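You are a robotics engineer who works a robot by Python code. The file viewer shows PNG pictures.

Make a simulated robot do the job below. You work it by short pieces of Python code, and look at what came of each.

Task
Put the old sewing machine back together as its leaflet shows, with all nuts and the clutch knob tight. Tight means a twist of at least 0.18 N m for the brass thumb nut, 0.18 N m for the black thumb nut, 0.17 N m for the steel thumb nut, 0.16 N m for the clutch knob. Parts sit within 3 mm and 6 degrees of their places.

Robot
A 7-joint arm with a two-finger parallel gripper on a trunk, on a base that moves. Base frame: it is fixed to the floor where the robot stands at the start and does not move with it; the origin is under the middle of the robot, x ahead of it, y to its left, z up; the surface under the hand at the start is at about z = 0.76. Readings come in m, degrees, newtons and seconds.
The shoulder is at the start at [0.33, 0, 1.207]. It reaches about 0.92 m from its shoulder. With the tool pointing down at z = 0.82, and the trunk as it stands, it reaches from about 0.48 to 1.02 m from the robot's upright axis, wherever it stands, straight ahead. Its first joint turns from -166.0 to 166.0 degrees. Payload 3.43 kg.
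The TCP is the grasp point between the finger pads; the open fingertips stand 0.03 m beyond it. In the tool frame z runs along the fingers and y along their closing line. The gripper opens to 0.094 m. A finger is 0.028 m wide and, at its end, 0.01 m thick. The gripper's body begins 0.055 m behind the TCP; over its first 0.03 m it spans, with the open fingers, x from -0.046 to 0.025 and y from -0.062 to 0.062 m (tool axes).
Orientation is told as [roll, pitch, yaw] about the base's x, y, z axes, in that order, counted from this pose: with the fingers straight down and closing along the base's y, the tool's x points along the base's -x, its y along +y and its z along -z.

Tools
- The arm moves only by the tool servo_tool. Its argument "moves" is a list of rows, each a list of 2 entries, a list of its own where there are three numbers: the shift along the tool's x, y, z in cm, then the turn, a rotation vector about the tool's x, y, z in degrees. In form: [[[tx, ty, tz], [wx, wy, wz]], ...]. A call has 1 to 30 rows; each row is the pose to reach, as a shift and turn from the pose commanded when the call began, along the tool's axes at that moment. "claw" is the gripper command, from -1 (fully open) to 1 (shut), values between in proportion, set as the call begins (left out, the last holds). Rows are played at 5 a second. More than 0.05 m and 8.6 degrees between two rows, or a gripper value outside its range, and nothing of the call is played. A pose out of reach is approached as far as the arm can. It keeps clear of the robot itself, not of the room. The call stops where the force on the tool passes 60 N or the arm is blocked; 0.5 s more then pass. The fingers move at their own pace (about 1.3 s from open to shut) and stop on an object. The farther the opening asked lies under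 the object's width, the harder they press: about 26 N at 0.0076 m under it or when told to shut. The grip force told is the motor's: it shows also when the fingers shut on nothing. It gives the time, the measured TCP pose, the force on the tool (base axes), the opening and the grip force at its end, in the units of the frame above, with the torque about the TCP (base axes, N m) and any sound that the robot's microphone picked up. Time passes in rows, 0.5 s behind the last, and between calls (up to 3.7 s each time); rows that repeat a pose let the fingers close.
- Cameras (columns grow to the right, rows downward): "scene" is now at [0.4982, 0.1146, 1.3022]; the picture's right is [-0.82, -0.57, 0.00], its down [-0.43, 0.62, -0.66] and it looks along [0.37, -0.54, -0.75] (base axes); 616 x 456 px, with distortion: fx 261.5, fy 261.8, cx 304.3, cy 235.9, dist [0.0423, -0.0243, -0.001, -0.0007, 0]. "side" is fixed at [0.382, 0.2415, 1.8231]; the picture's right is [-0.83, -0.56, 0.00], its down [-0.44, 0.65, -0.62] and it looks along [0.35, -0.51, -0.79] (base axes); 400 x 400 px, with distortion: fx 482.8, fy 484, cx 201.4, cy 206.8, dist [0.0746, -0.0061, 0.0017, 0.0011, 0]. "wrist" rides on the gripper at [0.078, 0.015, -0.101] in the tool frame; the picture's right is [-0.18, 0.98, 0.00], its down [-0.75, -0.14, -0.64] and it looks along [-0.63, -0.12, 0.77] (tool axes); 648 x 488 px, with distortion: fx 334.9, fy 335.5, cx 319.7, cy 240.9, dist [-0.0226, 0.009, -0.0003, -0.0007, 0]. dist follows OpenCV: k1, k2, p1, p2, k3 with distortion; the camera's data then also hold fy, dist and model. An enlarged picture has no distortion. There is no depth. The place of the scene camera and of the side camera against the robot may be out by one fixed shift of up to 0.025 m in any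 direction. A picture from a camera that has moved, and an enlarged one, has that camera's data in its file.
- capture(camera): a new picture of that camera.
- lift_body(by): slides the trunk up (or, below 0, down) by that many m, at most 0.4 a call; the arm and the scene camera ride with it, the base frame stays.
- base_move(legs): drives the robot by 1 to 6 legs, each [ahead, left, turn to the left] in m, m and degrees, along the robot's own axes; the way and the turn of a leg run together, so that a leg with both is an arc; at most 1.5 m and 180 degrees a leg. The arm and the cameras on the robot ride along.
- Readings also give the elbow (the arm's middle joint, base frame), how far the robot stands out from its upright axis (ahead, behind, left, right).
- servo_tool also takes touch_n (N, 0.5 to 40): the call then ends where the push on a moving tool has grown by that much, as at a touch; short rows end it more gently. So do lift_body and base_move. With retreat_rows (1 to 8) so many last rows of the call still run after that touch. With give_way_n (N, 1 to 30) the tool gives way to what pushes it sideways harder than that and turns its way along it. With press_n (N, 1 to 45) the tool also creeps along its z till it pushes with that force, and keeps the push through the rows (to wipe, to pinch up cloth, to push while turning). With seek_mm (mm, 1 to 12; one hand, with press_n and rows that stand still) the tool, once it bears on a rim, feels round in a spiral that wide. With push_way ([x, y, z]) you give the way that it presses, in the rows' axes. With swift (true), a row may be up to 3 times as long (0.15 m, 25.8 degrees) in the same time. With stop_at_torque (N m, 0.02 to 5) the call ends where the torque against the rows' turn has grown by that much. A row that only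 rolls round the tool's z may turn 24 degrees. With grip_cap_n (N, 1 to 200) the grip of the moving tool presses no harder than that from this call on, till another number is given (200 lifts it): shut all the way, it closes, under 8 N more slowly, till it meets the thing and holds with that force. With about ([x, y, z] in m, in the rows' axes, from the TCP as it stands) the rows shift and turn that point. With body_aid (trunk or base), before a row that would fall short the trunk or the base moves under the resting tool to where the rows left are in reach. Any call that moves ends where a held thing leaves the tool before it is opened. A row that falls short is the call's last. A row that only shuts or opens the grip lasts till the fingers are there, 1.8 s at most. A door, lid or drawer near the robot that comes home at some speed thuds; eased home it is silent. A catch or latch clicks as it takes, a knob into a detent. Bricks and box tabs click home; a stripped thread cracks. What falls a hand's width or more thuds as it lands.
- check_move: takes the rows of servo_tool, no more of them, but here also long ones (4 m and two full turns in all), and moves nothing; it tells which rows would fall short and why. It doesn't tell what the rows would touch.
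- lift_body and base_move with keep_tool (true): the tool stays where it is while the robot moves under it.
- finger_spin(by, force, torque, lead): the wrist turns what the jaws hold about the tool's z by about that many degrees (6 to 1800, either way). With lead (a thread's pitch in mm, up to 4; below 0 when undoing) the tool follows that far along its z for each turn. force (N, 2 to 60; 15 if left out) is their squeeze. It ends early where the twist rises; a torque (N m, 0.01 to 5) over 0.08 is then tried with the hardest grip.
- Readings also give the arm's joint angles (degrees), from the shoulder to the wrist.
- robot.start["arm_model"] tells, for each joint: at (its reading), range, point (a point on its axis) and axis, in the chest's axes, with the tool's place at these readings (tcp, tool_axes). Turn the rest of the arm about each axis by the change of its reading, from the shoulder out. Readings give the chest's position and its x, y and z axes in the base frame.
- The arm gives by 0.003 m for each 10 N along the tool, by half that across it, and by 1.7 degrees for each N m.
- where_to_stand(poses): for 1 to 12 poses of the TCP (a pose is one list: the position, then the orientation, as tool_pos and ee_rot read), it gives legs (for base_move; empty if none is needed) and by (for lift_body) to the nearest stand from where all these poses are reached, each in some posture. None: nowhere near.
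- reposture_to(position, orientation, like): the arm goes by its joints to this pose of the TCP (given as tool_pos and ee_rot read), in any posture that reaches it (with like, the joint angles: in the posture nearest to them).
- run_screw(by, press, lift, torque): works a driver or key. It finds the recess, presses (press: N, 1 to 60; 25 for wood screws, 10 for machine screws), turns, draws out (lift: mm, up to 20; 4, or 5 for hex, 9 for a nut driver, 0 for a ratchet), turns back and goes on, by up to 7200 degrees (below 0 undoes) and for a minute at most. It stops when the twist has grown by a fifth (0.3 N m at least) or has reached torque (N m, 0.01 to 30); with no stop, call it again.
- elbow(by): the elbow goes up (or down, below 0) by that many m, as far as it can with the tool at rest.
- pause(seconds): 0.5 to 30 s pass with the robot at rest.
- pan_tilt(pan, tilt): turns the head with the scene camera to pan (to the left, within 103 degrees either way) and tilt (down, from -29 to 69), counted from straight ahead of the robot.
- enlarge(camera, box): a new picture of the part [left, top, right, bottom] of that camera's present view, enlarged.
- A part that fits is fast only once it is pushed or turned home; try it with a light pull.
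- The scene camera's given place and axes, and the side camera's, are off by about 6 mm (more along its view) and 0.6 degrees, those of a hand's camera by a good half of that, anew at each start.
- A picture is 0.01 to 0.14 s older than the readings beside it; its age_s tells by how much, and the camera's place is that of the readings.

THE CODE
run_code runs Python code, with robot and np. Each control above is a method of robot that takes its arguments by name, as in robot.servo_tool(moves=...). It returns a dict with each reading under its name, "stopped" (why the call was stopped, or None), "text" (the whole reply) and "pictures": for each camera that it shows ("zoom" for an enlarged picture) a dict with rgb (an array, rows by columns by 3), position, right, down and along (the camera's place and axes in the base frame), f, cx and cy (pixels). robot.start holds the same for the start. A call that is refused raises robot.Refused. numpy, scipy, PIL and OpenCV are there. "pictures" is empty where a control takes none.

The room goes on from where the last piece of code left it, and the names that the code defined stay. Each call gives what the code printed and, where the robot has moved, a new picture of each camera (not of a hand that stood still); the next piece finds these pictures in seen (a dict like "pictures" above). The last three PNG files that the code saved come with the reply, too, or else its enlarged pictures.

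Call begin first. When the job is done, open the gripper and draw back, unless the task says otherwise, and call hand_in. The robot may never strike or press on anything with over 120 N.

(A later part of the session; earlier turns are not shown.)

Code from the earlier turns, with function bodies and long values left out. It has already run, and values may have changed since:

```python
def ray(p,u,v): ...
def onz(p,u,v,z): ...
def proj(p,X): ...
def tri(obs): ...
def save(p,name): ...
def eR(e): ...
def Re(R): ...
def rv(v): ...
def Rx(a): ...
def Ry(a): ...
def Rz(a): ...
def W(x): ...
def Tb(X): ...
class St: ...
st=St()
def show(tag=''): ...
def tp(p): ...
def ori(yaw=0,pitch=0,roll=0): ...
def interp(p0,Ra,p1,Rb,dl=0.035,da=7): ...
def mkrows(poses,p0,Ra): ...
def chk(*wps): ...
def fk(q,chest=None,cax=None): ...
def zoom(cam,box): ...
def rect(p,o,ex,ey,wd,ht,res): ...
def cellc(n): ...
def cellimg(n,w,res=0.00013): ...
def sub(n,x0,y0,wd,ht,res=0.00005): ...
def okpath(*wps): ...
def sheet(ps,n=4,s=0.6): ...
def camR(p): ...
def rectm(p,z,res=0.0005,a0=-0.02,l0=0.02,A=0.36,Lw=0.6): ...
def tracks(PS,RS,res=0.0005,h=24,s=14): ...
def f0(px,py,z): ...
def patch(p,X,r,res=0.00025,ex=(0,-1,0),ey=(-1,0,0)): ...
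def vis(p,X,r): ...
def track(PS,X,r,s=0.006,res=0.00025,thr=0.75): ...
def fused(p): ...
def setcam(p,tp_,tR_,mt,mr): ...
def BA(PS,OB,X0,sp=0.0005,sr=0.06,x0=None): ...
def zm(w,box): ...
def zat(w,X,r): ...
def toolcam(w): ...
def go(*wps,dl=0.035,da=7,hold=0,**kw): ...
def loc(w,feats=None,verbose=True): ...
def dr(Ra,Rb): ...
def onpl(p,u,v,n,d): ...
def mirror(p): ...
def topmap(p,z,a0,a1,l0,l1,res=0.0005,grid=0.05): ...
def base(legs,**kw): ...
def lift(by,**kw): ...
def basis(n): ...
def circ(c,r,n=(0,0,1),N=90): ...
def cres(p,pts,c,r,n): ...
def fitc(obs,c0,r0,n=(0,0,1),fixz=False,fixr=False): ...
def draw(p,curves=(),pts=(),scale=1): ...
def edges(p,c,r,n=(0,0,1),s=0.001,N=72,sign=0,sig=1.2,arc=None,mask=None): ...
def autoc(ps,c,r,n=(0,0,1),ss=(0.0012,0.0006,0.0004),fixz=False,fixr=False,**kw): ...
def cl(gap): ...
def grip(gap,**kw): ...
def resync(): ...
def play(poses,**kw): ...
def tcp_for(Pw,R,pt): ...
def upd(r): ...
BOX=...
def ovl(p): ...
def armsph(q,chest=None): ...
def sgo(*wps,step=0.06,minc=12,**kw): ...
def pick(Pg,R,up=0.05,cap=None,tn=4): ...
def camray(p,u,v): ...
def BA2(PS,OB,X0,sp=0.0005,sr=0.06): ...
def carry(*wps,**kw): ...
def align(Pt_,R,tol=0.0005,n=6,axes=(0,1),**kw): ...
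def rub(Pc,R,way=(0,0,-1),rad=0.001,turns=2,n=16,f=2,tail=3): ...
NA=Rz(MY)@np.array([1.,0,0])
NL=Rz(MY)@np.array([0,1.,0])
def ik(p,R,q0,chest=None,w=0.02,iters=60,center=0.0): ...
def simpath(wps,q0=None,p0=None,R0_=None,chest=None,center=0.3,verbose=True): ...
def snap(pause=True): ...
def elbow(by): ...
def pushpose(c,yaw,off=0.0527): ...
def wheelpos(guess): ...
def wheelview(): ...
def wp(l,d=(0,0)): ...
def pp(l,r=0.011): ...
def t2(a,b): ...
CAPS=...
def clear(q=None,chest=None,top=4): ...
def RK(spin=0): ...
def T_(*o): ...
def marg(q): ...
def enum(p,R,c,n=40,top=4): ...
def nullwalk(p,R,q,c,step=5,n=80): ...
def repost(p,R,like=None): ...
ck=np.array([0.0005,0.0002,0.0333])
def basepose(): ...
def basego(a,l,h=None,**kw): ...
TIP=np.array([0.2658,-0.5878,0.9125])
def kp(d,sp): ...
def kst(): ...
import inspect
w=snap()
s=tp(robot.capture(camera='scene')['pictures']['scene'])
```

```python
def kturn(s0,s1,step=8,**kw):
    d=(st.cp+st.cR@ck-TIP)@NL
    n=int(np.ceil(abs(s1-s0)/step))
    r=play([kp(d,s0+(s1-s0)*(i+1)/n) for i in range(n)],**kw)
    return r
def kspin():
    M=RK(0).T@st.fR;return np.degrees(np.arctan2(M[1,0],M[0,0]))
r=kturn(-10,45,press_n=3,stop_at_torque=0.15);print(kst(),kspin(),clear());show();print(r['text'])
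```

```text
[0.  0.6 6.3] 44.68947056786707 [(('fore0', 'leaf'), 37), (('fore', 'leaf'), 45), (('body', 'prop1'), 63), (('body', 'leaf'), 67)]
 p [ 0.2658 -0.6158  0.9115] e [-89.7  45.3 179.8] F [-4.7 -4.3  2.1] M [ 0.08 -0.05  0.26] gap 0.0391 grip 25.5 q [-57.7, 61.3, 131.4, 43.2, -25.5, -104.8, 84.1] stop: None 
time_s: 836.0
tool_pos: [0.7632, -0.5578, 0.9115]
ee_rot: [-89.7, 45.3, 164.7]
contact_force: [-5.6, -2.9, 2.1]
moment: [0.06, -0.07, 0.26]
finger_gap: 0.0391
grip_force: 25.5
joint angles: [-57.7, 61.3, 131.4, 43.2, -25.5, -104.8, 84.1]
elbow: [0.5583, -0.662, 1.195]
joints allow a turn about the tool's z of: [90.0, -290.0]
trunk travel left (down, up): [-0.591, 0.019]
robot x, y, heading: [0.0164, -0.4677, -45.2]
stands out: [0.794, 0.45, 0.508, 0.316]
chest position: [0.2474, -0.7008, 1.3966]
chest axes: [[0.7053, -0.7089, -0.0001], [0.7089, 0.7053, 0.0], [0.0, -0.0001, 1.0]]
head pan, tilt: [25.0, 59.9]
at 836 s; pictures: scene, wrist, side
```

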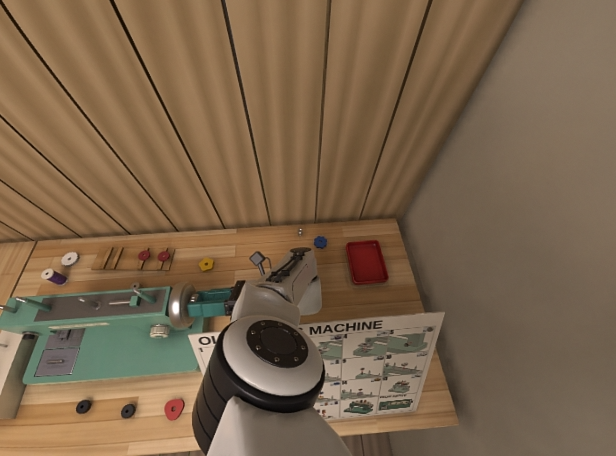

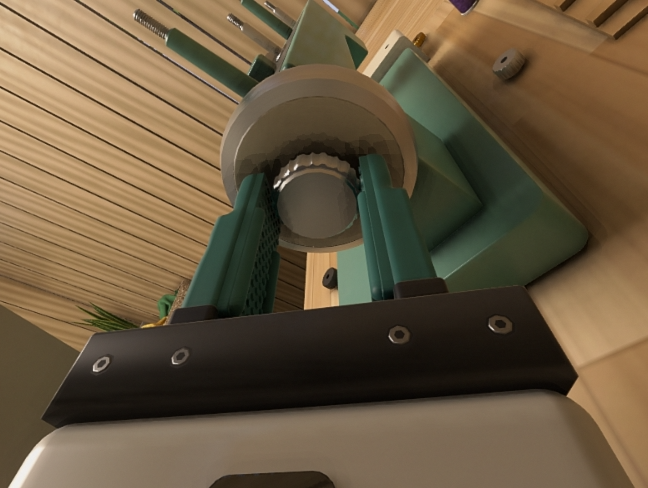

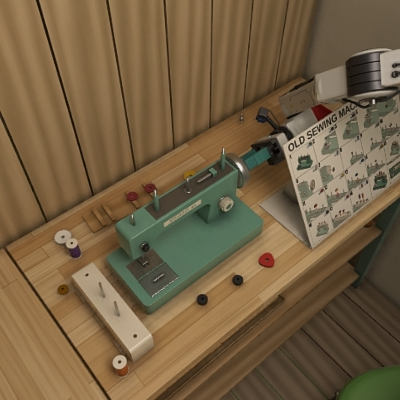

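```python
TIP0=TIP.copy()
TIP=TIP0+np.array([-0.0008,0,0.0007])
r=kturn(45,100,press_n=3,stop_at_torque=0.15);print(kst(),kspin(),clear());show()
```

```text
[ 1.5 -1.7  6.7] 100.48368936547942 [(('fore0', 'leaf'), 42), (('fore', 'leaf'), 50), (('body', 'prop1'), 60), (('flange', 'prop1'), 73)]
 p [ 0.2658 -0.6155  0.9112] e [-89.9 -10.5 179.5] F [-1.5 -4.3 -2.7] M [ 0.04 -0.05 -0.01] gap 0.0391 grip 26.1 q [-55.3, 62.6, 137.1, 42.0, -32.6, -102.7, 137.6] stop: None
at 838 s; pictures: scene, wrist, side
```

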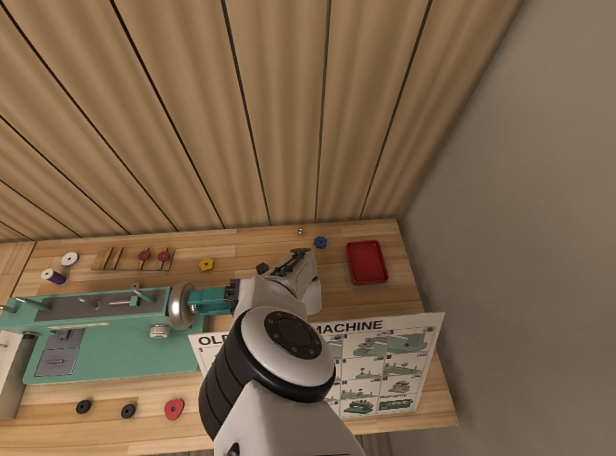

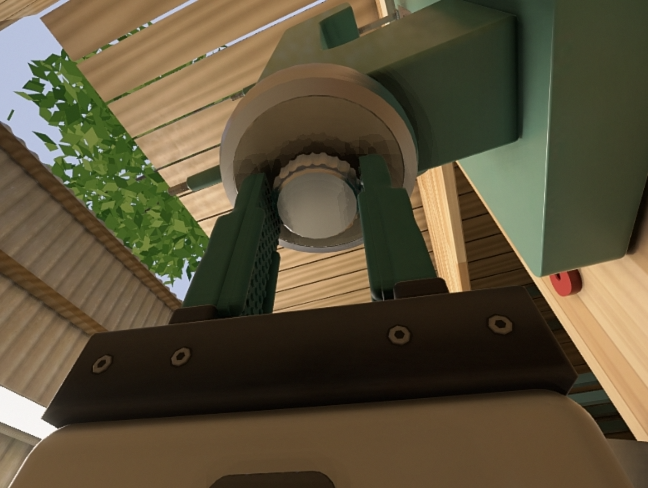

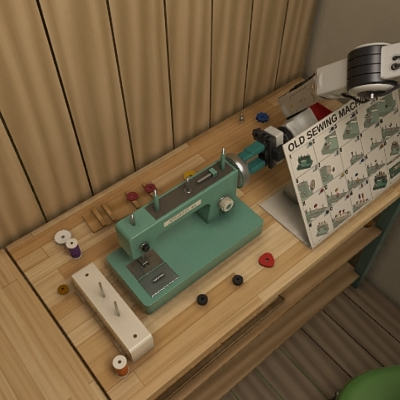

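```python
r=go((st.cp-NL*0.0028,None),dl=0.0005);print(kst());show()
```

```text
[ 1.4 -1.3  6.8]
 p [ 0.2658 -0.6155  0.9112] e [-89.9 -10.4 179.5] F [ 0.2  2.7 -5.8] M [-0.01  0.07  0.01] gap 0.0391 grip 25.4 q [-56.2, 62.0, 134.8, 42.5, -29.7, -103.6, 138.3] stop: None
at 839 s; pictures: scene, wrist, side
```

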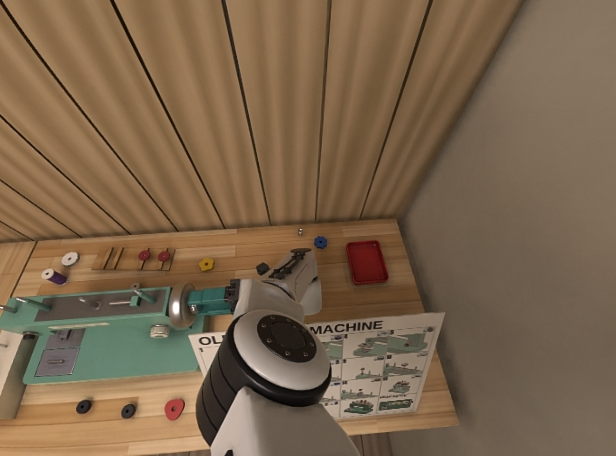

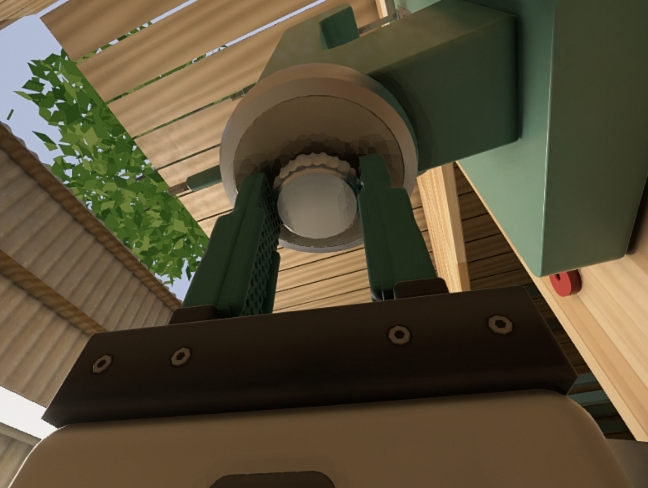

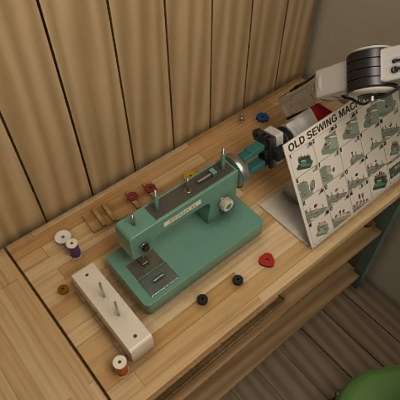

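```python
ck=np.array([0,0,0.0333]);TIP=np.array([0.2658,TIP0[1],0.9113])
def kstroke(s0=-5,s1=100,tq=0.15,step=10):
    d=kst()[2]/1e3;sp=kspin()
    play([kp(d,sp)],claw=cl(0.052));grip(0.052)
    n=int(np.ceil(abs(sp-s0)/20))
    play([kp(d,sp+(s0-sp)*(i+1)/n) for i in range(n)])
    print('back',kst(),round(kspin(),1),clear(top=2))
    grip(None);print('shut',st.gap,st.F.round(1))
    r=kturn(s0,s1,step=step,press_n=2,stop_at_torque=tq)
    print('turn',kst(),round(kspin(),1),'F',st.F.round(1),'M',st.M.round(2),clear(top=2),st.q)
    return r
r=kstroke()
```

```text
back [-0.2 -0.5  8. ] -5.5 [(('fore0', 'leaf'), 25), (('fore', 'leaf'), 29)]
shut 0.0383 [ 3.3 -0.4  0.7]
turn [-1.1  0.7  9.8] 99.9 F [-1.9 -0.6  1.6] M [ 0.04 -0.04 -0.01] [(('fore0', 'leaf'), 36), (('fore', 'leaf'), 43)] [ -57.6   61.1  131.9   42.7  -25.8 -104.6  139. ]
at 847 s; pictures: scene, wrist, side
```

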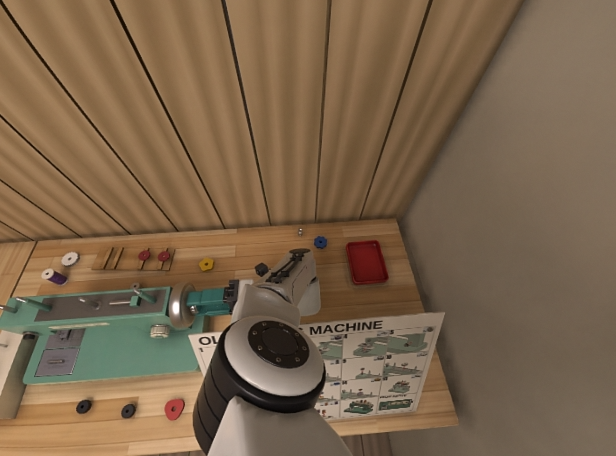

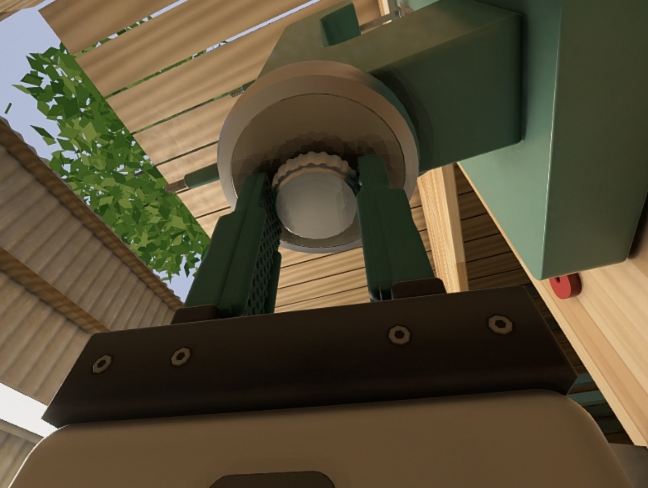

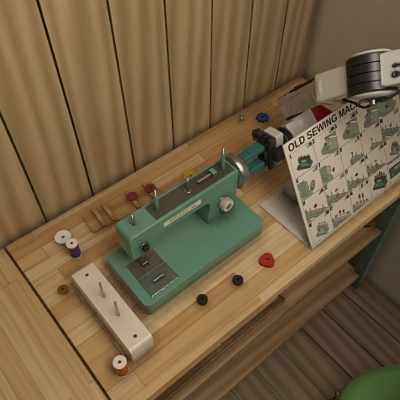

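```python
def kstroke(d=0.008,s0=0,s1=105,tq=0.15,step=10):
    sp=kspin()
    grip(0.052);resync()
    n=int(np.ceil(abs(sp-s0)/20))
    play([kp(d,sp+(s0-sp)*(i+1)/n) for i in range(n)])
    print('back',kst(),round(kspin(),1),clear(top=1))
    grip(None);print('shut',st.gap,st.F.round(1),kst())
    r=kturn(s0,s1,step=step,press_n=2,stop_at_torque=tq)
    print('turn',kst(),round(kspin(),1),'F',st.F.round(1),'M',st.M.round(2),clear(top=1),st.q)
    return r
for i in range(3):
    r=kstroke()
    if r['stopped'] or clear(top=1)[0][1]<22: break
```

```text
back [0.6 0.1 8.5] -0.2 [(('fore0', 'leaf'), 25)]
shut 0.0364 [ 1.8 -0.6  1.4] [0.5 0.1 8.3]
turn [-1.2  1.9  9.4] 104.6 F [-3.5 -2.   3.4] M [ 0.13 -0.05  0.14] [(('fore0', 'leaf'), 37)] [ -58.    61.3  131.6   43.4  -25.3 -104.9  143.9]
Traceback (most recent call last):
  File "code109", line 13, in <module>
    r=kstroke()
  File "code109", line 6, in kstroke
    play([kp(d,sp+(s0-sp)*(i+1)/n) for i in range(n)])
    ~~~~^^^^^^^^^^^^^^^^^^^^^^^^^^^^^^^^^^^^^^^^^^^^^^
  File "code30", line 19, in play
    r=upd(robot.servo_tool(moves=mkrows(ch,p0,Ra),**kw))
          ~~~~~~~~~~~~~~~~^^^^^^^^^^^^^^^^^^^^^^^^^^^^^
Refused: row 1 steps farther than a row can; nothing moved
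at 854 s; pictures: scene, wrist, side
```

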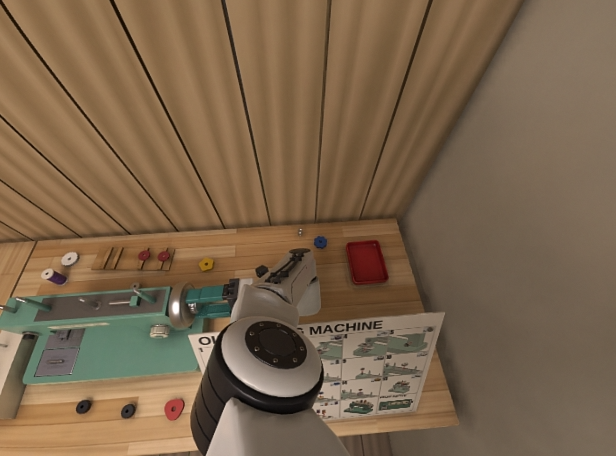

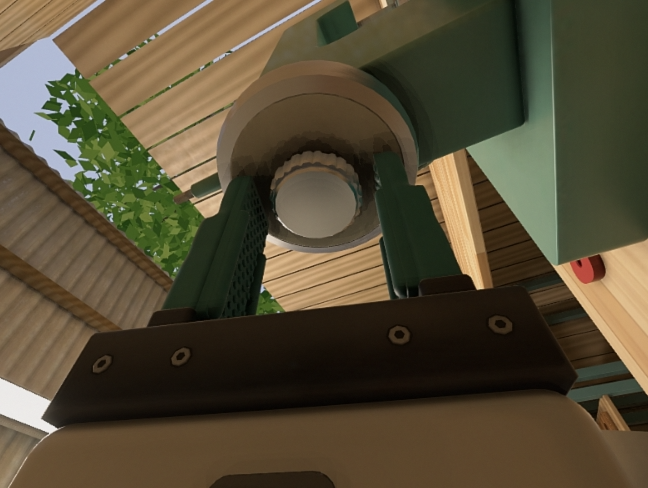

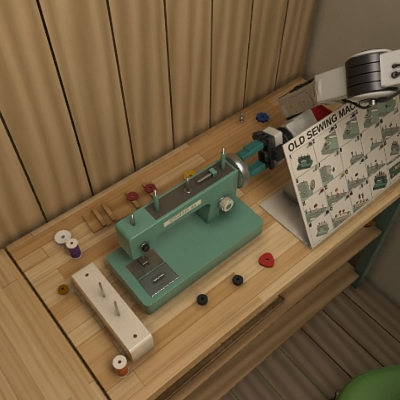

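```python
def kstroke(d=0.008,s0=0,s1=105,tq=0.15,step=8):
    sp=kspin()
    if st.gap<0.045: grip(0.052)
    resync()
    n=int(np.ceil(abs(sp-s0)/20))
    play([kp(d,sp)]+[kp(d,sp+(s0-sp)*(i+1)/n) for i in range(n)])
    print('back',kst(),round(kspin(),1),clear(top=1))
    grip(None);print('shut',st.gap,st.F.round(1),kst())
    r=kturn(s0,s1,step=step,press_n=2,stop_at_torque=tq)
    print('turn',kst(),round(kspin(),1),'F',st.F.round(1),'M',st.M.round(2),st.gap,clear(top=1),st.q)
    return r
for i in range(3):
    r=kstroke()
    if r['stopped'] or clear(top=1)[0][1]<22: break
```

```text
back [ 2.1 -1.7  8. ] 0.1 [(('fore0', 'leaf'), 23)]
shut 0.0392 [-3.7  0.2  0.4] [-0.2 -1.6  7.9]
turn [0.2 1.7 9. ] 104.9 F [-2.3 -0.5  6.9] M [-0.01  0.03 -0.01] 0.0368 [(('fore0', 'leaf'), 35)] [ -58.8   60.7  129.5   43.8  -22.4 -105.1  145.1]
back [ 0.7 -3.1  7.9] -0.2 [(('fore0', 'leaf'), 19)]
shut 0.0385 [-3.3  2.1  0.3] [-0.1 -2.   8. ]
turn [-0.1  1.2  8.4] 104.8 F [-5.8 -0.8 13.3] M [ 0.31 -0.02  0.  ] 0.0366 [(('fore0', 'leaf'), 30)] [ -58.9   59.5  126.9   42.4  -19.6 -105.9  146.3]
back [ 1.  -3.7  8.6] 0.3 [(('fore', 'leaf'), 16)]
shut 0.0378 [-2.1 -0.7  0.8] [ 0.4 -3.1  9.5]
turn [-5.6  3.1  9.4] 105.3 F [-16.4  -1.   18.7] M [ 0.4  -0.1   0.26] 0.0367 [(('fore0', 'leaf'), 32)] [ -60.5   59.6  126.    44.7  -18.2 -107.1  146.9]
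at 879 s; pictures: scene, wrist, side
```

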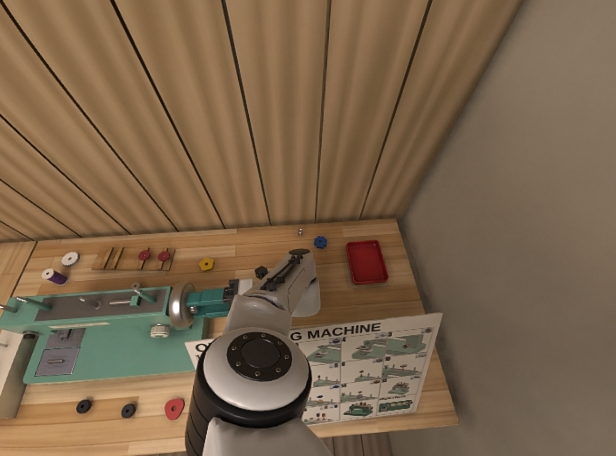

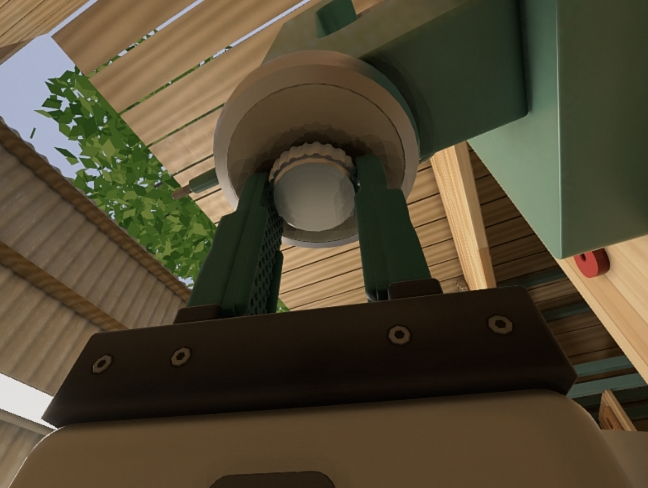

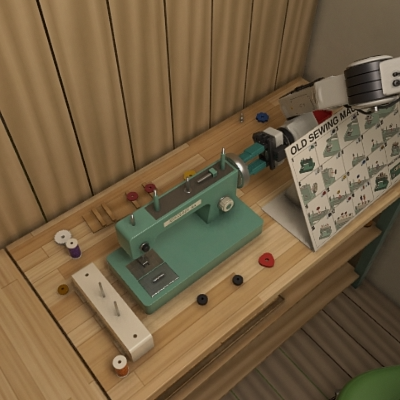

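```python
grip(0.056);upd(robot.pause(seconds=0.6));resync();print(kst(),kspin());show();print(clear(top=6))
print(st.r['elbow'],Tb(st.r['elbow']))
z=robot.enlarge(camera='side',box=[230,70,400,270])['pictures']['zoom'];save(z['rgb'],'a.png')
z=robot.enlarge(camera='scene',box=[150,260,470,456])['pictures']['zoom'];save(z['rgb'],'b.png')
print(BOX); print(CAPS)
```

```text
[-5.5  2.9  9.5] 105.28051236562703
 p [ 0.2609 -0.6126  0.9141] e [ -90.4  -15.3 -179.6] F [-0.2  0.3  0. ] M [ 0.02 -0.    0.02] gap 0.0556 grip 0.1 q [-60.7, 59.8, 126.1, 45.2, -18.2, -107.3, 146.8] stop: None 
[(('fore0', 'leaf'), 33), (('fore', 'leaf'), 38), (('body', 'prop1'), 55), (('flange', 'prop1'), 70), (('wrist', 'leaf'), 76), (('body', 'leaf'), 78)]
[0.5552, -0.6481, 1.1875] [ 0.0885 -0.7572  1.1875]
{'table': ([0.004, -1.12, 0.72], [0.555, -0.02, 0.76]), 'wall': ([0.556, -2, 0], [0.7, 1, 2.5]), 'rwall': ([-2, -1.3, 0], [1, -1.12, 2.5]), 'bed': ([0.153, -0.565, 0.76], [0.33, -0.195, 0.81]), 'arm': ([0.236, -0.548, 0.81], [0.303, -0.225, 0.958]), 'posts': ([0.26, -0.528, 0.95], [0.274, -0.25, 1.022]), 'under': ([0.02, -1.1, 0.0], [0.555, -0.02, 0.72]), 'ltable': ([-2, -0.022, 0.7], [0.555, 0.6, 0.76]), 'wheel': ([0.216, -0.578, 0.864], [0.314, -0.554, 0.962]), 'cover': ([0.086, -0.165, 0.76], [0.33, -0.105, 0.82]), 'cpins': ([0.166, -0.139, 0.8], [0.238, -0.131, 0.882])}
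{'prop1': (array([ 0.22, -0.7 ,  0.76]), array([ 0.125, -0.7  ,  0.93 ]), 0.003), 'prop2': (array([ 0.22, -0.96,  0.76]), array([ 0.125, -0.96 ,  0.93 ]), 0.003)}
at 881 s; pictures: scene, wrist, side, a.png, b.png
```

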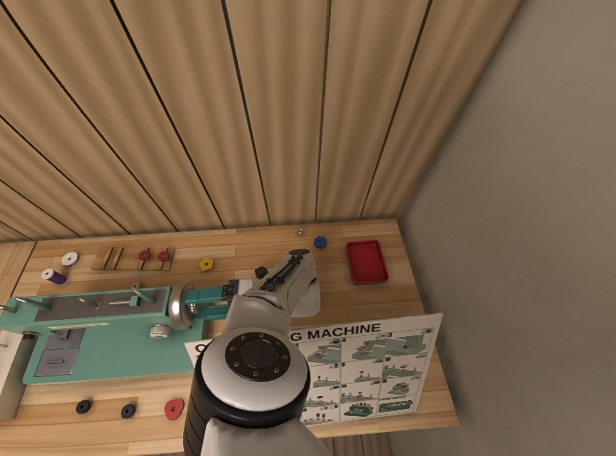

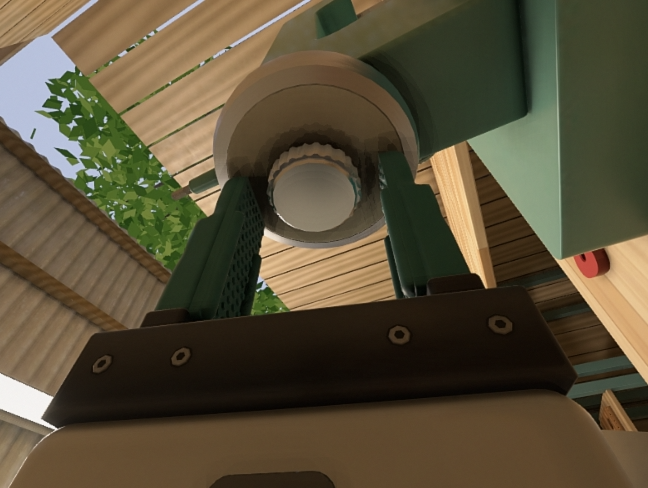

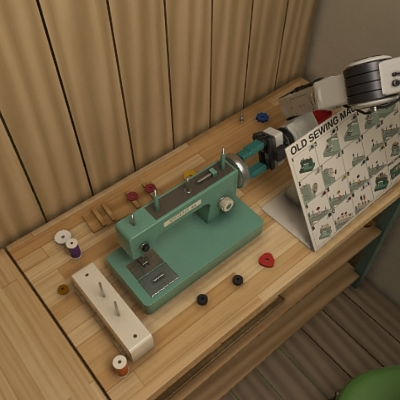

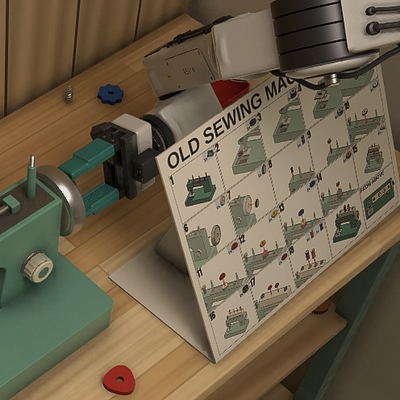

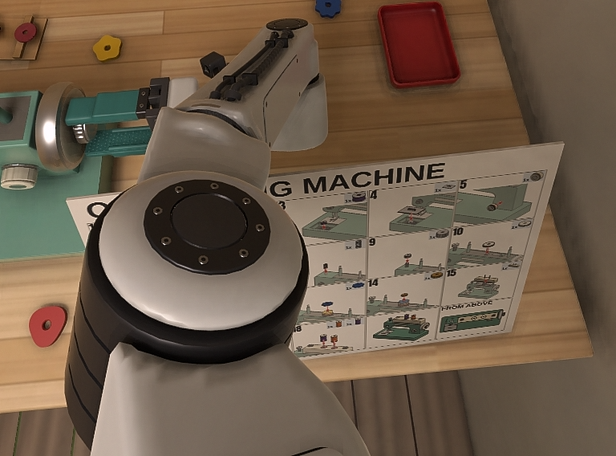

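```python
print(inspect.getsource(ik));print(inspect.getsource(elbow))
s=tp(robot.capture(camera='scene')['pictures']['scene'])
for uv in [(189,335),(186,343),(445,312),(443,314)]:
    print(uv,onz(s,uv,1.026))
for sp in (20,60,105,130):
  for q3 in (120,128,136,144,152):
    q0=st.q.copy();q0[2]=q3
    from scipy.optimize import least_squares
    p,R=kp(0.008,sp)
    def res(x):
        q=np.r_[x[:2],q3,x[2:]];t,Rr,P,A=fk(q);return np.r_[(t-p)*100,dr(Rr,R)*10]
    x=least_squares(res,np.r_[q0[:2],q0[3:]]).x;q=np.r_[x[:2],q3,x[2:]]
    print(sp,q.round(0),fk(q)[2][3].round(3),clear(q,top=3))
```

```text
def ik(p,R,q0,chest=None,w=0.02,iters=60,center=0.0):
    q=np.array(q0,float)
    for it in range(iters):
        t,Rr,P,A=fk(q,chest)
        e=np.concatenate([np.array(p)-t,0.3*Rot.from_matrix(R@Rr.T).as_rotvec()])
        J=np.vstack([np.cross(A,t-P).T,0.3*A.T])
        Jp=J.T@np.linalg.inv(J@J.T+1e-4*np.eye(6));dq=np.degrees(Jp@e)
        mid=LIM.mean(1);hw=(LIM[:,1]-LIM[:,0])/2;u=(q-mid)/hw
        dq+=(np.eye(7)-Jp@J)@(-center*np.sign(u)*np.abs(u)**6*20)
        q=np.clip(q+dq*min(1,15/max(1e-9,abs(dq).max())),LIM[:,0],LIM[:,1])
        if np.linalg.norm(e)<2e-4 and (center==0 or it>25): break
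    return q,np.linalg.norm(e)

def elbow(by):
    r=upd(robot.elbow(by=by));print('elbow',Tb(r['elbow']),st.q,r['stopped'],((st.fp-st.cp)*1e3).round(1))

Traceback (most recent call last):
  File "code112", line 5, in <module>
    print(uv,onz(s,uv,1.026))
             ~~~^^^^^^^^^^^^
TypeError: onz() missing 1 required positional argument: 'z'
at 881 s; pictures: none, as the robot has not moved
```

```python
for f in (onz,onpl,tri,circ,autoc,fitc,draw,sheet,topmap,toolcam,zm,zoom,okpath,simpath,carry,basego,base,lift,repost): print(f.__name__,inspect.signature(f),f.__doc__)
for uv in [(189,335),(186,343),(445,312),(443,314)]:
    print(uv,onz(s,*uv,1.026))
from scipy.optimize import least_squares
def ikq3(p,R,q3,q0=None):
    q0=st.q.copy() if q0 is None else q0
    def res(x):
        q=np.r_[x[:2],q3,x[2:]];t,Rr,P,A=fk(q);return np.r_[(t-p)*100,dr(Rr,R)*10]
    x=least_squares(res,np.r_[q0[:2],q0[3:]]).x;return np.r_[x[:2],q3,x[2:]]
for sp in (20,105,130):
  for q3 in (120,128,136,144,152):
    q=ikq3(*kp(0.008,sp),q3)
    print(sp,q.round(0),fk(q)[2][3].round(3),clear(q,top=3))
```

```text
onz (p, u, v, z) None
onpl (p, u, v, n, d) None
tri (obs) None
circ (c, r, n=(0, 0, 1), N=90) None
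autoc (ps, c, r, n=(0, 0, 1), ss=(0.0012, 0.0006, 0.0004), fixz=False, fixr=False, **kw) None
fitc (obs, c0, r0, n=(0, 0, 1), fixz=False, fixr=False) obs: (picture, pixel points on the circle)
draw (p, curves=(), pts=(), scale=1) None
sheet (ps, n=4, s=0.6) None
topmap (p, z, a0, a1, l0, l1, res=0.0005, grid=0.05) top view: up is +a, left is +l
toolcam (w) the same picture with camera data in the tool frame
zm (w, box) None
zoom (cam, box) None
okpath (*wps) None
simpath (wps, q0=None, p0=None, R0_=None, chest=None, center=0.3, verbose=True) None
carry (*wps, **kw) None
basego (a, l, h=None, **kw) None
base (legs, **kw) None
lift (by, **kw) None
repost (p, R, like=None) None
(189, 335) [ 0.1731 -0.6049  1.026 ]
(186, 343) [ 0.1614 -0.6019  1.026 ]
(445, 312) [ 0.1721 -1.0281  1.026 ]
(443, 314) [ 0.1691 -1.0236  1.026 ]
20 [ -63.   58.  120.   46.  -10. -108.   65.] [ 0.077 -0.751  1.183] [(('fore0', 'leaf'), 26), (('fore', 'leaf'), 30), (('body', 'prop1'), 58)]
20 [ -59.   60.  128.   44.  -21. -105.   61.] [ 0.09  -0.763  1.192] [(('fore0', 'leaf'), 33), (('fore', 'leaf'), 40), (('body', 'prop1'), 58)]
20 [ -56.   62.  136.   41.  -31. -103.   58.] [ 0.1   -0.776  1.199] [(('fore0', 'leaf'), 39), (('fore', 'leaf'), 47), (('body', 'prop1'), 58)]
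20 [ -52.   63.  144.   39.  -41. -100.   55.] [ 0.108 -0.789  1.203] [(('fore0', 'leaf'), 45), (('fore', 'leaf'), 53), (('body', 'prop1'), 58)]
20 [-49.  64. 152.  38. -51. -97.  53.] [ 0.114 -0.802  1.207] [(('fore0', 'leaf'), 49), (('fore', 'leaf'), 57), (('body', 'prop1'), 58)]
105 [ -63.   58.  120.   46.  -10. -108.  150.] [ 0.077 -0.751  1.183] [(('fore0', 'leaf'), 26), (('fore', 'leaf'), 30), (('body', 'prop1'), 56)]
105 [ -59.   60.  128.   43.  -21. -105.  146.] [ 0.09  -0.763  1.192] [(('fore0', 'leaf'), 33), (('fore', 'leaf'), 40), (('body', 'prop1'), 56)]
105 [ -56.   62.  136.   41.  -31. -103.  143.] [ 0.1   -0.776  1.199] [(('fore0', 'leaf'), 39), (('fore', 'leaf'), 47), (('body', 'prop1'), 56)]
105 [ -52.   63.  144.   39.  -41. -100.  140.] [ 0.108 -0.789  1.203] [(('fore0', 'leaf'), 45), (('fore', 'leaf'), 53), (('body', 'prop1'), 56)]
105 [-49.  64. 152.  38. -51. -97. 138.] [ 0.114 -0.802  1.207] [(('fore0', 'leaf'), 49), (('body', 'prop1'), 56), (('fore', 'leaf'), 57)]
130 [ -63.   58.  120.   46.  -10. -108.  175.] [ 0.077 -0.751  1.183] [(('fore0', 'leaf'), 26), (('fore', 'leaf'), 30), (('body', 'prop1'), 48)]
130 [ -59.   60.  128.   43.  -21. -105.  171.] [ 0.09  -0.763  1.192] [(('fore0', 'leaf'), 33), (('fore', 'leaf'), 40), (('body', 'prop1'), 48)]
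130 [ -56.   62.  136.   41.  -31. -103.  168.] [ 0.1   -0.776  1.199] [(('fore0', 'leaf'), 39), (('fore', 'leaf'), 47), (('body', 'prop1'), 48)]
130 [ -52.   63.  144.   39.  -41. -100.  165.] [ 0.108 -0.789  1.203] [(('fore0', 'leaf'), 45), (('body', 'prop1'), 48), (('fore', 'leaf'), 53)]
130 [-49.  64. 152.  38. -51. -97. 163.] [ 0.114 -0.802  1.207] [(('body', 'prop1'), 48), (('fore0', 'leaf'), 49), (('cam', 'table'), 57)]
at 881 s; pictures: none, as the robot has not moved
```

```python
go((st.cp-NL*0.001,None));print(kst());resync()
go(kp(0.008,100));print(kst())
elbow(0.017);print(kst(),clear(top=2))
```

```text
SHORT time_s: 881.7
tool_pos: [0.7634, -0.5575, 0.9081]
ee_rot: [-89.1, -15.7, 163.7]
contact_force: [0.0, 0.1, 0.1]
moment: [0.01, 0.01, -0.01]
finger_gap: 0.0556
grip_force: 0.2
joint angles: [-60.6, 59.7, 126.1, 45.4, -18.1, -105.9, 147.2]
elbow: [0.5552, -0.6481, 1.1875]
joints allow a turn about the tool's z of: [30.0, -350.0]
trunk travel left (down, up): [-0.591, 0.019]
robot x, y, heading: [0.0164, -0.4677, -45.2]
stands out: [0.789, 0.45, 0.505, 0.316]
chest position: [0.2477, -0.701, 1.3972]
chest axes: [[0.7053, -0.7089, -0.0001], [0.7089, 0.7053, -0.0002], [0.0002, 0.0, 1.0]]
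head pan, tilt: [25.0, 59.9]
[-0.1 -3.3  7.1]
[-0.   0.6  9.4]
elbow [ 0.1019 -0.7793  1.2021] [ -54.9   62.2  137.4   40.7  -33.  -102.2  137.4] None [0.4 1.7 0.2]
[0.3 0.3 9.7] [(('fore0', 'leaf'), 41), (('fore', 'leaf'), 49)]
at 883 s; pictures: scene, wrist, side
```

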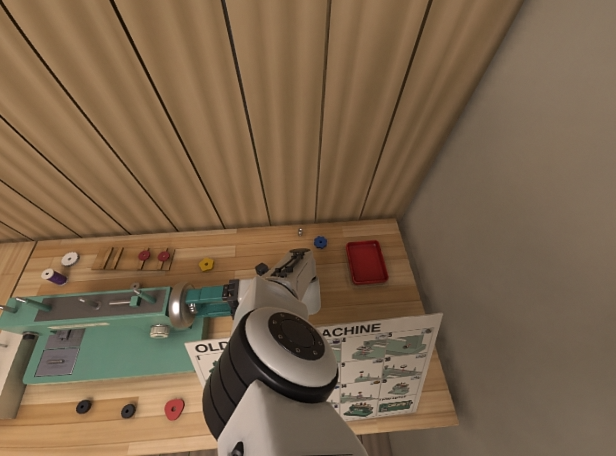

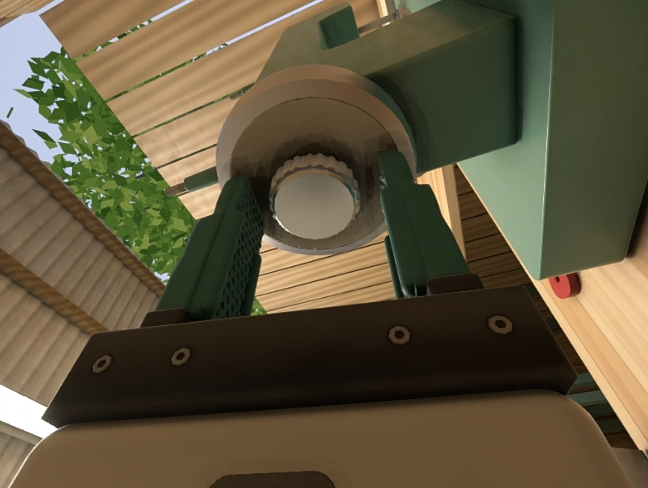

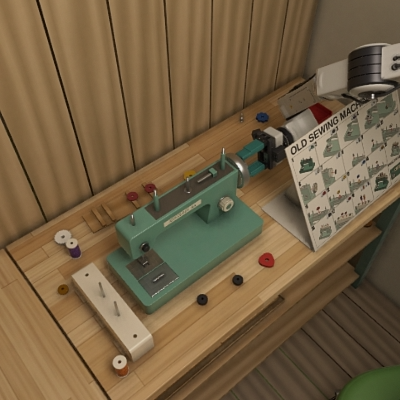

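```python
def kstroke(d=0.008,s0=10,s1=110,tq=0.15,step=10):
    sp=np.degrees(np.arctan2((RK(0).T@st.cR)[1,0],(RK(0).T@st.cR)[0,0]))
    if st.gap<0.045: grip(0.054)
    st.filt=True;st.k=min(st.k,2)
    if st.q[2]<146: elbow(1.207-Tb(st.r['elbow'])[2])
    n=int(np.ceil(abs(sp-s0)/20))
    play([kp(d,sp)]+[kp(d,sp+(s0-sp)*(i+1)/n) for i in range(n)])
    for i in range(5):
        if np.linalg.norm(kst()[:2])<0.7 and abs(kst()[2]-d*1e3)<1.3: break
        go(kp(d+1e-5*(i%2+1),s0))
    print('back',i,kst(),round(kspin(),1),clear(top=1))
    st.filt=False
    grip(None);print('shut',st.gap,st.F.round(1),kst())
    n=int(np.ceil(abs(s1-s0)/step))
    r=play([kp(d+0.0003*(i+1)/n,s0+(s1-s0)*(i+1)/n) for i in range(n)],stop_at_torque=tq)
    print('turn',kst(),round(kspin(),1),'F',st.F.round(1),'M',st.M.round(2),st.gap,clear(top=1),st.q)
    return r
r=kstroke()
```

```text
elbow [ 0.1013 -0.7782  1.2019] [ -54.9   62.2  137.2   40.7  -32.9 -102.2  137.5] None [-0.   0.9  0.8]
back 3 [ 0.2 -0.2  7.4] 10.3 [(('fore0', 'leaf'), 31)]
shut 0.0366 [-3.8  1.   0. ] [-0.7 -0.5  8.1]
turn [-1.5  2.9  8.3] 110.1 F [-7.  -0.1  1.6] M [ 0.18 -0.02  0.01] 0.0366 [(('fore0', 'leaf'), 40)] [ -55.7   61.9  135.4   41.2  -30.9 -103.3  148. ]
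at 891 s; pictures: scene, wrist, side
```

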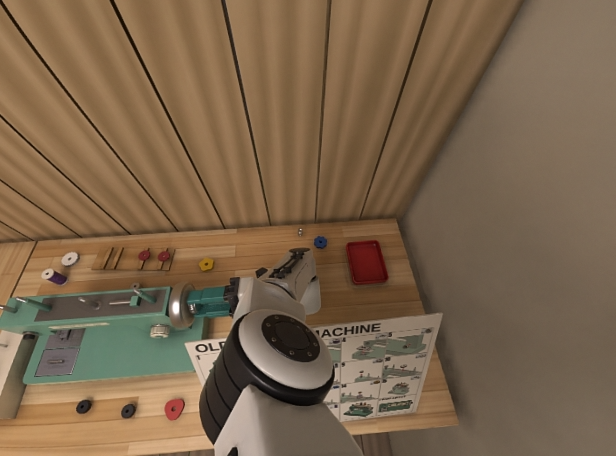

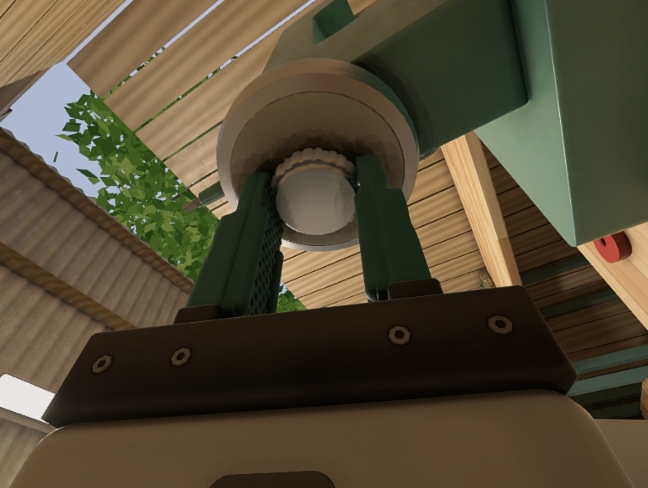

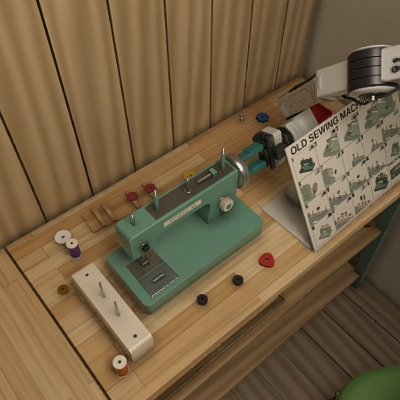

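```python
TIP=TIP+[0,0,0.001]
for i in range(3):
    r=kstroke()
    if r['stopped'] or clear(top=1)[0][1]<30 or np.linalg.norm(st.F)>14: break
```

```text
elbow [ 0.109  -0.7858  1.2047] [ -52.4   63.6  144.    40.2  -40.7 -100.4  145. ] None [-2.   0.5  2.6]
back 0 [0.2 0.2 8.9] 9.8 [(('fore0', 'leaf'), 29)]
shut 0.0383 [-1.7 -0.1 -0.9] [-0.2  0.2  9.3]
turn [ 1.9 -0.5  9.9] 110.2 F [0.5 3.2 0.4] M [ 0.16 -0.06 -0.29] 0.0364 [(('fore0', 'leaf'), 37)] [ -56.7   61.3  133.1   41.6  -27.4 -103.5  149.1]
elbow [ 0.0974 -0.7723  1.1949] [ -56.6   61.3  132.9   41.5  -27.6 -103.8  149.1] None [-0.1  0.5 -0.3]
back 2 [0.2 0.  6.9] 10.1 [(('fore0', 'leaf'), 26)]
shut 0.0385 [-3.5  0.7 -0.3] [ 0.1 -0.3  7.4]
turn [-0.9  0.2  8.5] 110.4 F [ 0.2  1.1 -2.9] M [ 0.04 -0.01 -0.02] 0.0381 [(('fore0', 'leaf'), 40)] [ -56.8   62.1  134.3   43.   -29.  -103.8  148.5]
elbow [ 0.0997 -0.7771  1.2038] [ -55.1   62.9  138.3   41.9  -33.9 -102.4  147. ] None [-0.2  0.1  1.8]
back 3 [-0.4 -0.4  8.5] 10.1 [(('fore0', 'leaf'), 29)]
shut 0.0392 [2.8 0.5 1.1] [-0.4 -0.   8.7]
turn [0.4 0.4 9.3] 110.1 F [2.  0.7 3.7] M [-0.06  0.    0.02] 0.0391 [(('fore0', 'leaf'), 38)] [ -56.9   61.6  133.6   42.6  -27.6 -103.8  148.5]
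at 915 s; pictures: scene, wrist, side
```

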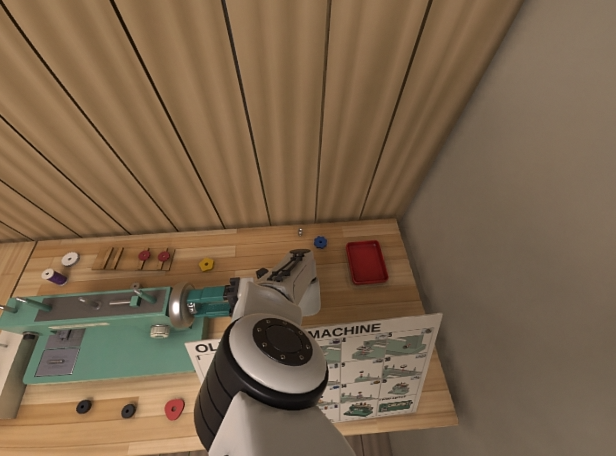

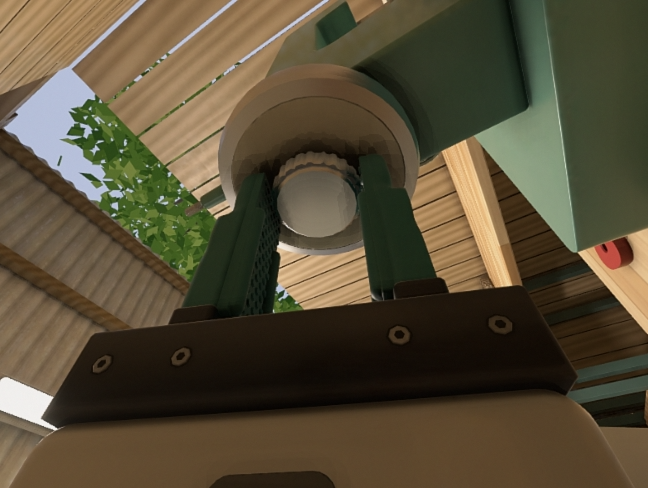

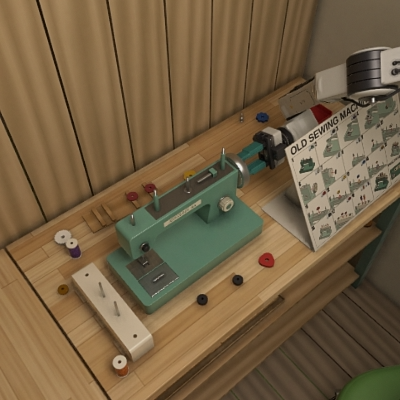

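```python
z=robot.enlarge(camera='scene',box=[160,275,230,330])['pictures']['zoom'];save(z['rgb'],'a.png')
for i in range(2):
    r=kstroke(s0=22,s1=115)
    if r['stopped'] or clear(top=1)[0][1]<30 or np.linalg.norm(st.F)>14: break
z=robot.enlarge(camera='scene',box=[160,275,230,330])['pictures']['zoom'];save(z['rgb'],'b.png')
```

```text
elbow [ 0.1017 -0.779   1.1995] [ -55.1   62.3  137.6   41.4  -32.6 -102.3  147.2] None [ 0.5  0.9 -0. ]
back 0 [-0.1 -0.1  8.4] 22.1 [(('fore0', 'leaf'), 30)]
shut 0.0391 [ 0.3 -0.2  1.7] [-0.5 -0.1  7.5]
STOPPED stopped in row 10: the torque grew by the amount asked; the commanded pose is now the measured one
turn [-0.8  0.9  7.9] 114.4 F [-0.1  0.4  2.4] M [0.07 0.12 0.  ] 0.0391 [(('fore0', 'leaf'), 39)] [ -56.1   61.9  135.3   42.1  -30.  -103.4  152.2]
at 923 s; pictures: scene, wrist, side, a.png, b.png
```

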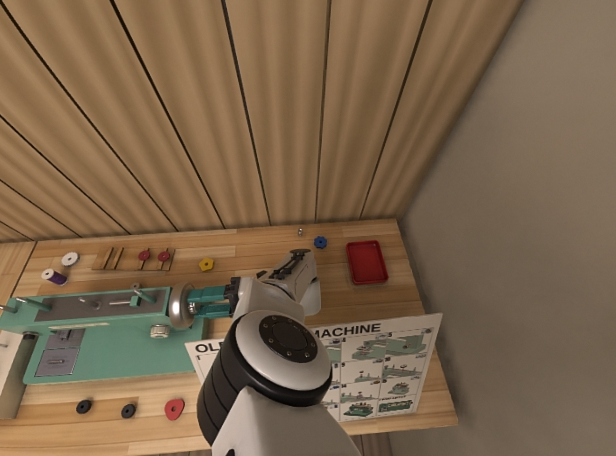

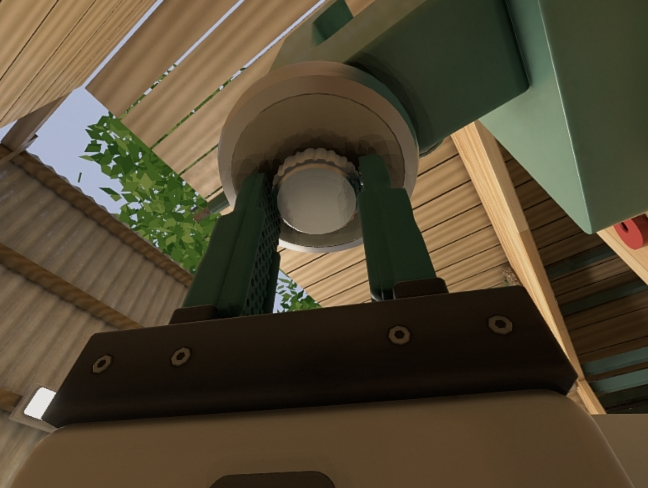

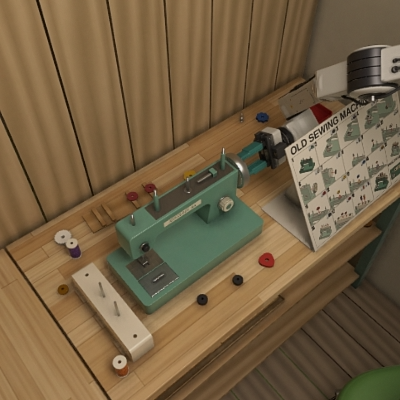

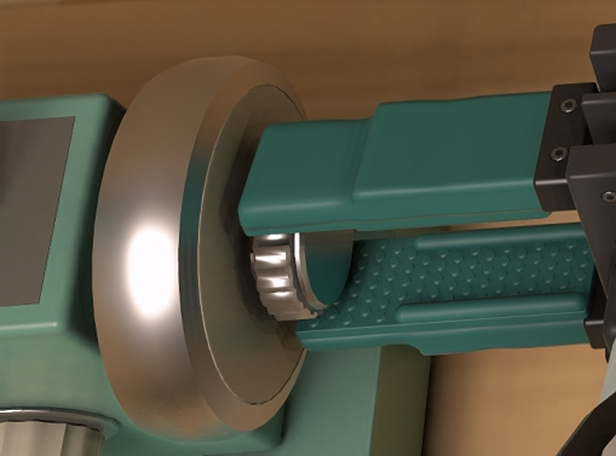

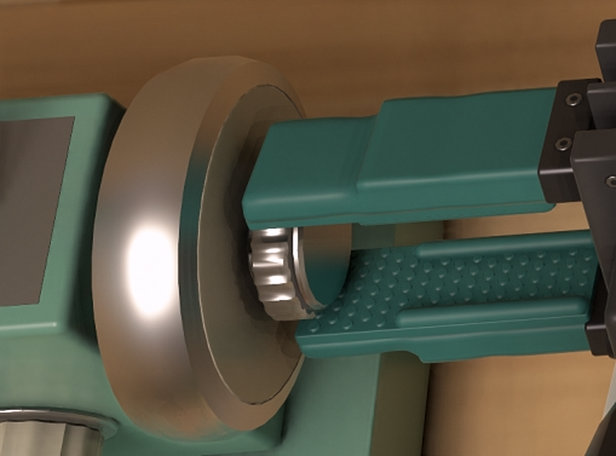

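```python
def twist(axis_pt=None):
    "reaction twist against a clockwise turn about the tool's z"
    return -float(st.M@st.R[:,2])
def roll(deg,step=1.0,hold=0,**kw):
    n=int(np.ceil(abs(deg)/step));p,R=st.cp.copy(),st.cR.copy()
    ps=[(p,R@Rz(deg*(i+1)/n)) for i in range(n)]
    return play(ps+[ps[-1]]*hold,**kw)
st.filt=False
for i in range(8):
    r=roll(1.5,0.5,hold=2);print(round(kspin(),1),round(twist(),3),st.F.round(1),st.M.round(2),st.q[6])
    if twist()>0.24 or st.q[6]>168: break
```

```text
114.8 0.18 [-1.4  1.7  1.1] [-0.01 -0.18  0.02] 152.6
116.6 0.183 [-0.8  0.9  0.8] [-0.02 -0.18 -0.01] 154.5
118.1 0.092 [ 2.3  1.4 -0.2] [-0.07 -0.09 -0.05] 155.6
119.5 0.031 [-0.6 -0.5  4.7] [-0.   -0.03  0.04] 157.0
121.2 0.071 [ 0.5 -0.2  1.7] [-0.03 -0.07  0.03] 158.8
122.9 0.023 [ 0.5 -0.4  1.7] [ 0.17 -0.03  0.03] 160.2
124.4 0.01 [ 2.  -0.3  3.6] [ 0.   -0.01 -0.05] 161.7
125.6 -0.035 [-0.3  0.6  0.9] [0.13 0.03 0.03] 163.1
at 932 s; pictures: scene, wrist, side
```

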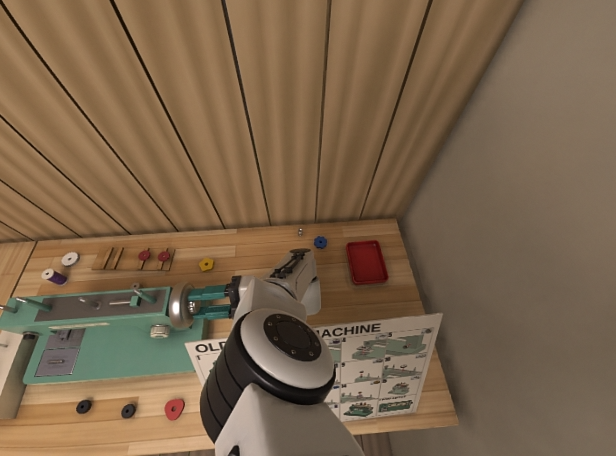

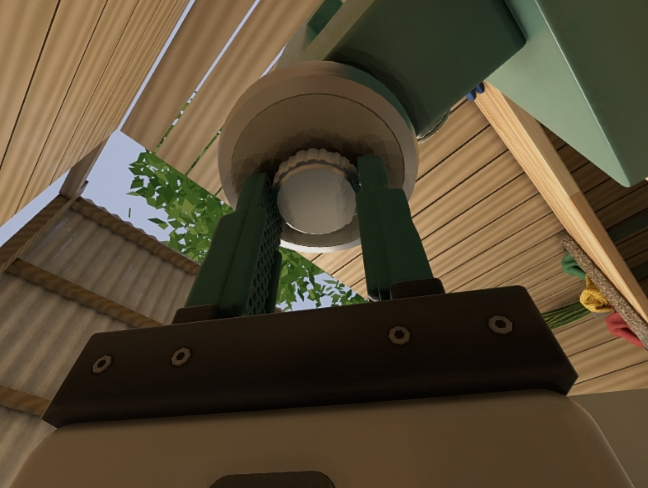

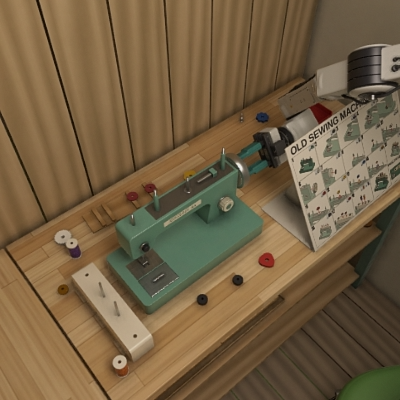

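```python
print(st.gap)
def kregrip(s0,d=0.009):
    sp=np.degrees(np.arctan2((RK(0).T@st.cR)[1,0],(RK(0).T@st.cR)[0,0]))
    if st.gap<0.045: grip(0.054)
    st.filt=True;st.k=min(st.k,2)
    if st.q[2]<140: elbow(1.207-Tb(st.r['elbow'])[2])
    n=max(1,int(np.ceil(abs(sp-s0)/20)))
    play([kp(d,sp)]+[kp(d,sp+(s0-sp)*(i+1)/n) for i in range(n)])
    for i in range(5):
        if np.linalg.norm(kst()[:2])<0.7 and abs(kst()[2]-d*1e3)<1.0: break
        go(kp(d+1e-5*(i%2+1),s0))
    st.filt=False
    grip(None);print('shut',st.gap,st.F.round(1),st.M.round(2),kst(),round(kspin(),1),clear(top=1))
kregrip(45)
for i in range(10):
    r=roll(1.5,0.5,hold=2);print(round(kspin(),1),round(twist(),3),st.gap,st.F.round(1))
    if twist()>0.24: break
```

```text
0.0377
elbow [ 0.1064 -0.7847  1.2008] [ -53.3   63.1  141.5   40.4  -37.8 -101.2  161.4] None [ 0.3  0.8 -0.6]
shut 0.0368 [-1.1 -0.6  1.9] [-0.03 -0.17 -0.02] [0.3 0.3 8.3] 44.3 [(('fore0', 'leaf'), 31)]
45.6 0.17 0.0368 [-1.1 -0.6  1.1]
46.8 0.23 0.0368 [0.8 2.6 0.2]
48.1 0.253 0.0368 [-1.   2.1  2.3]
at 940 s; pictures: scene, wrist, side
```

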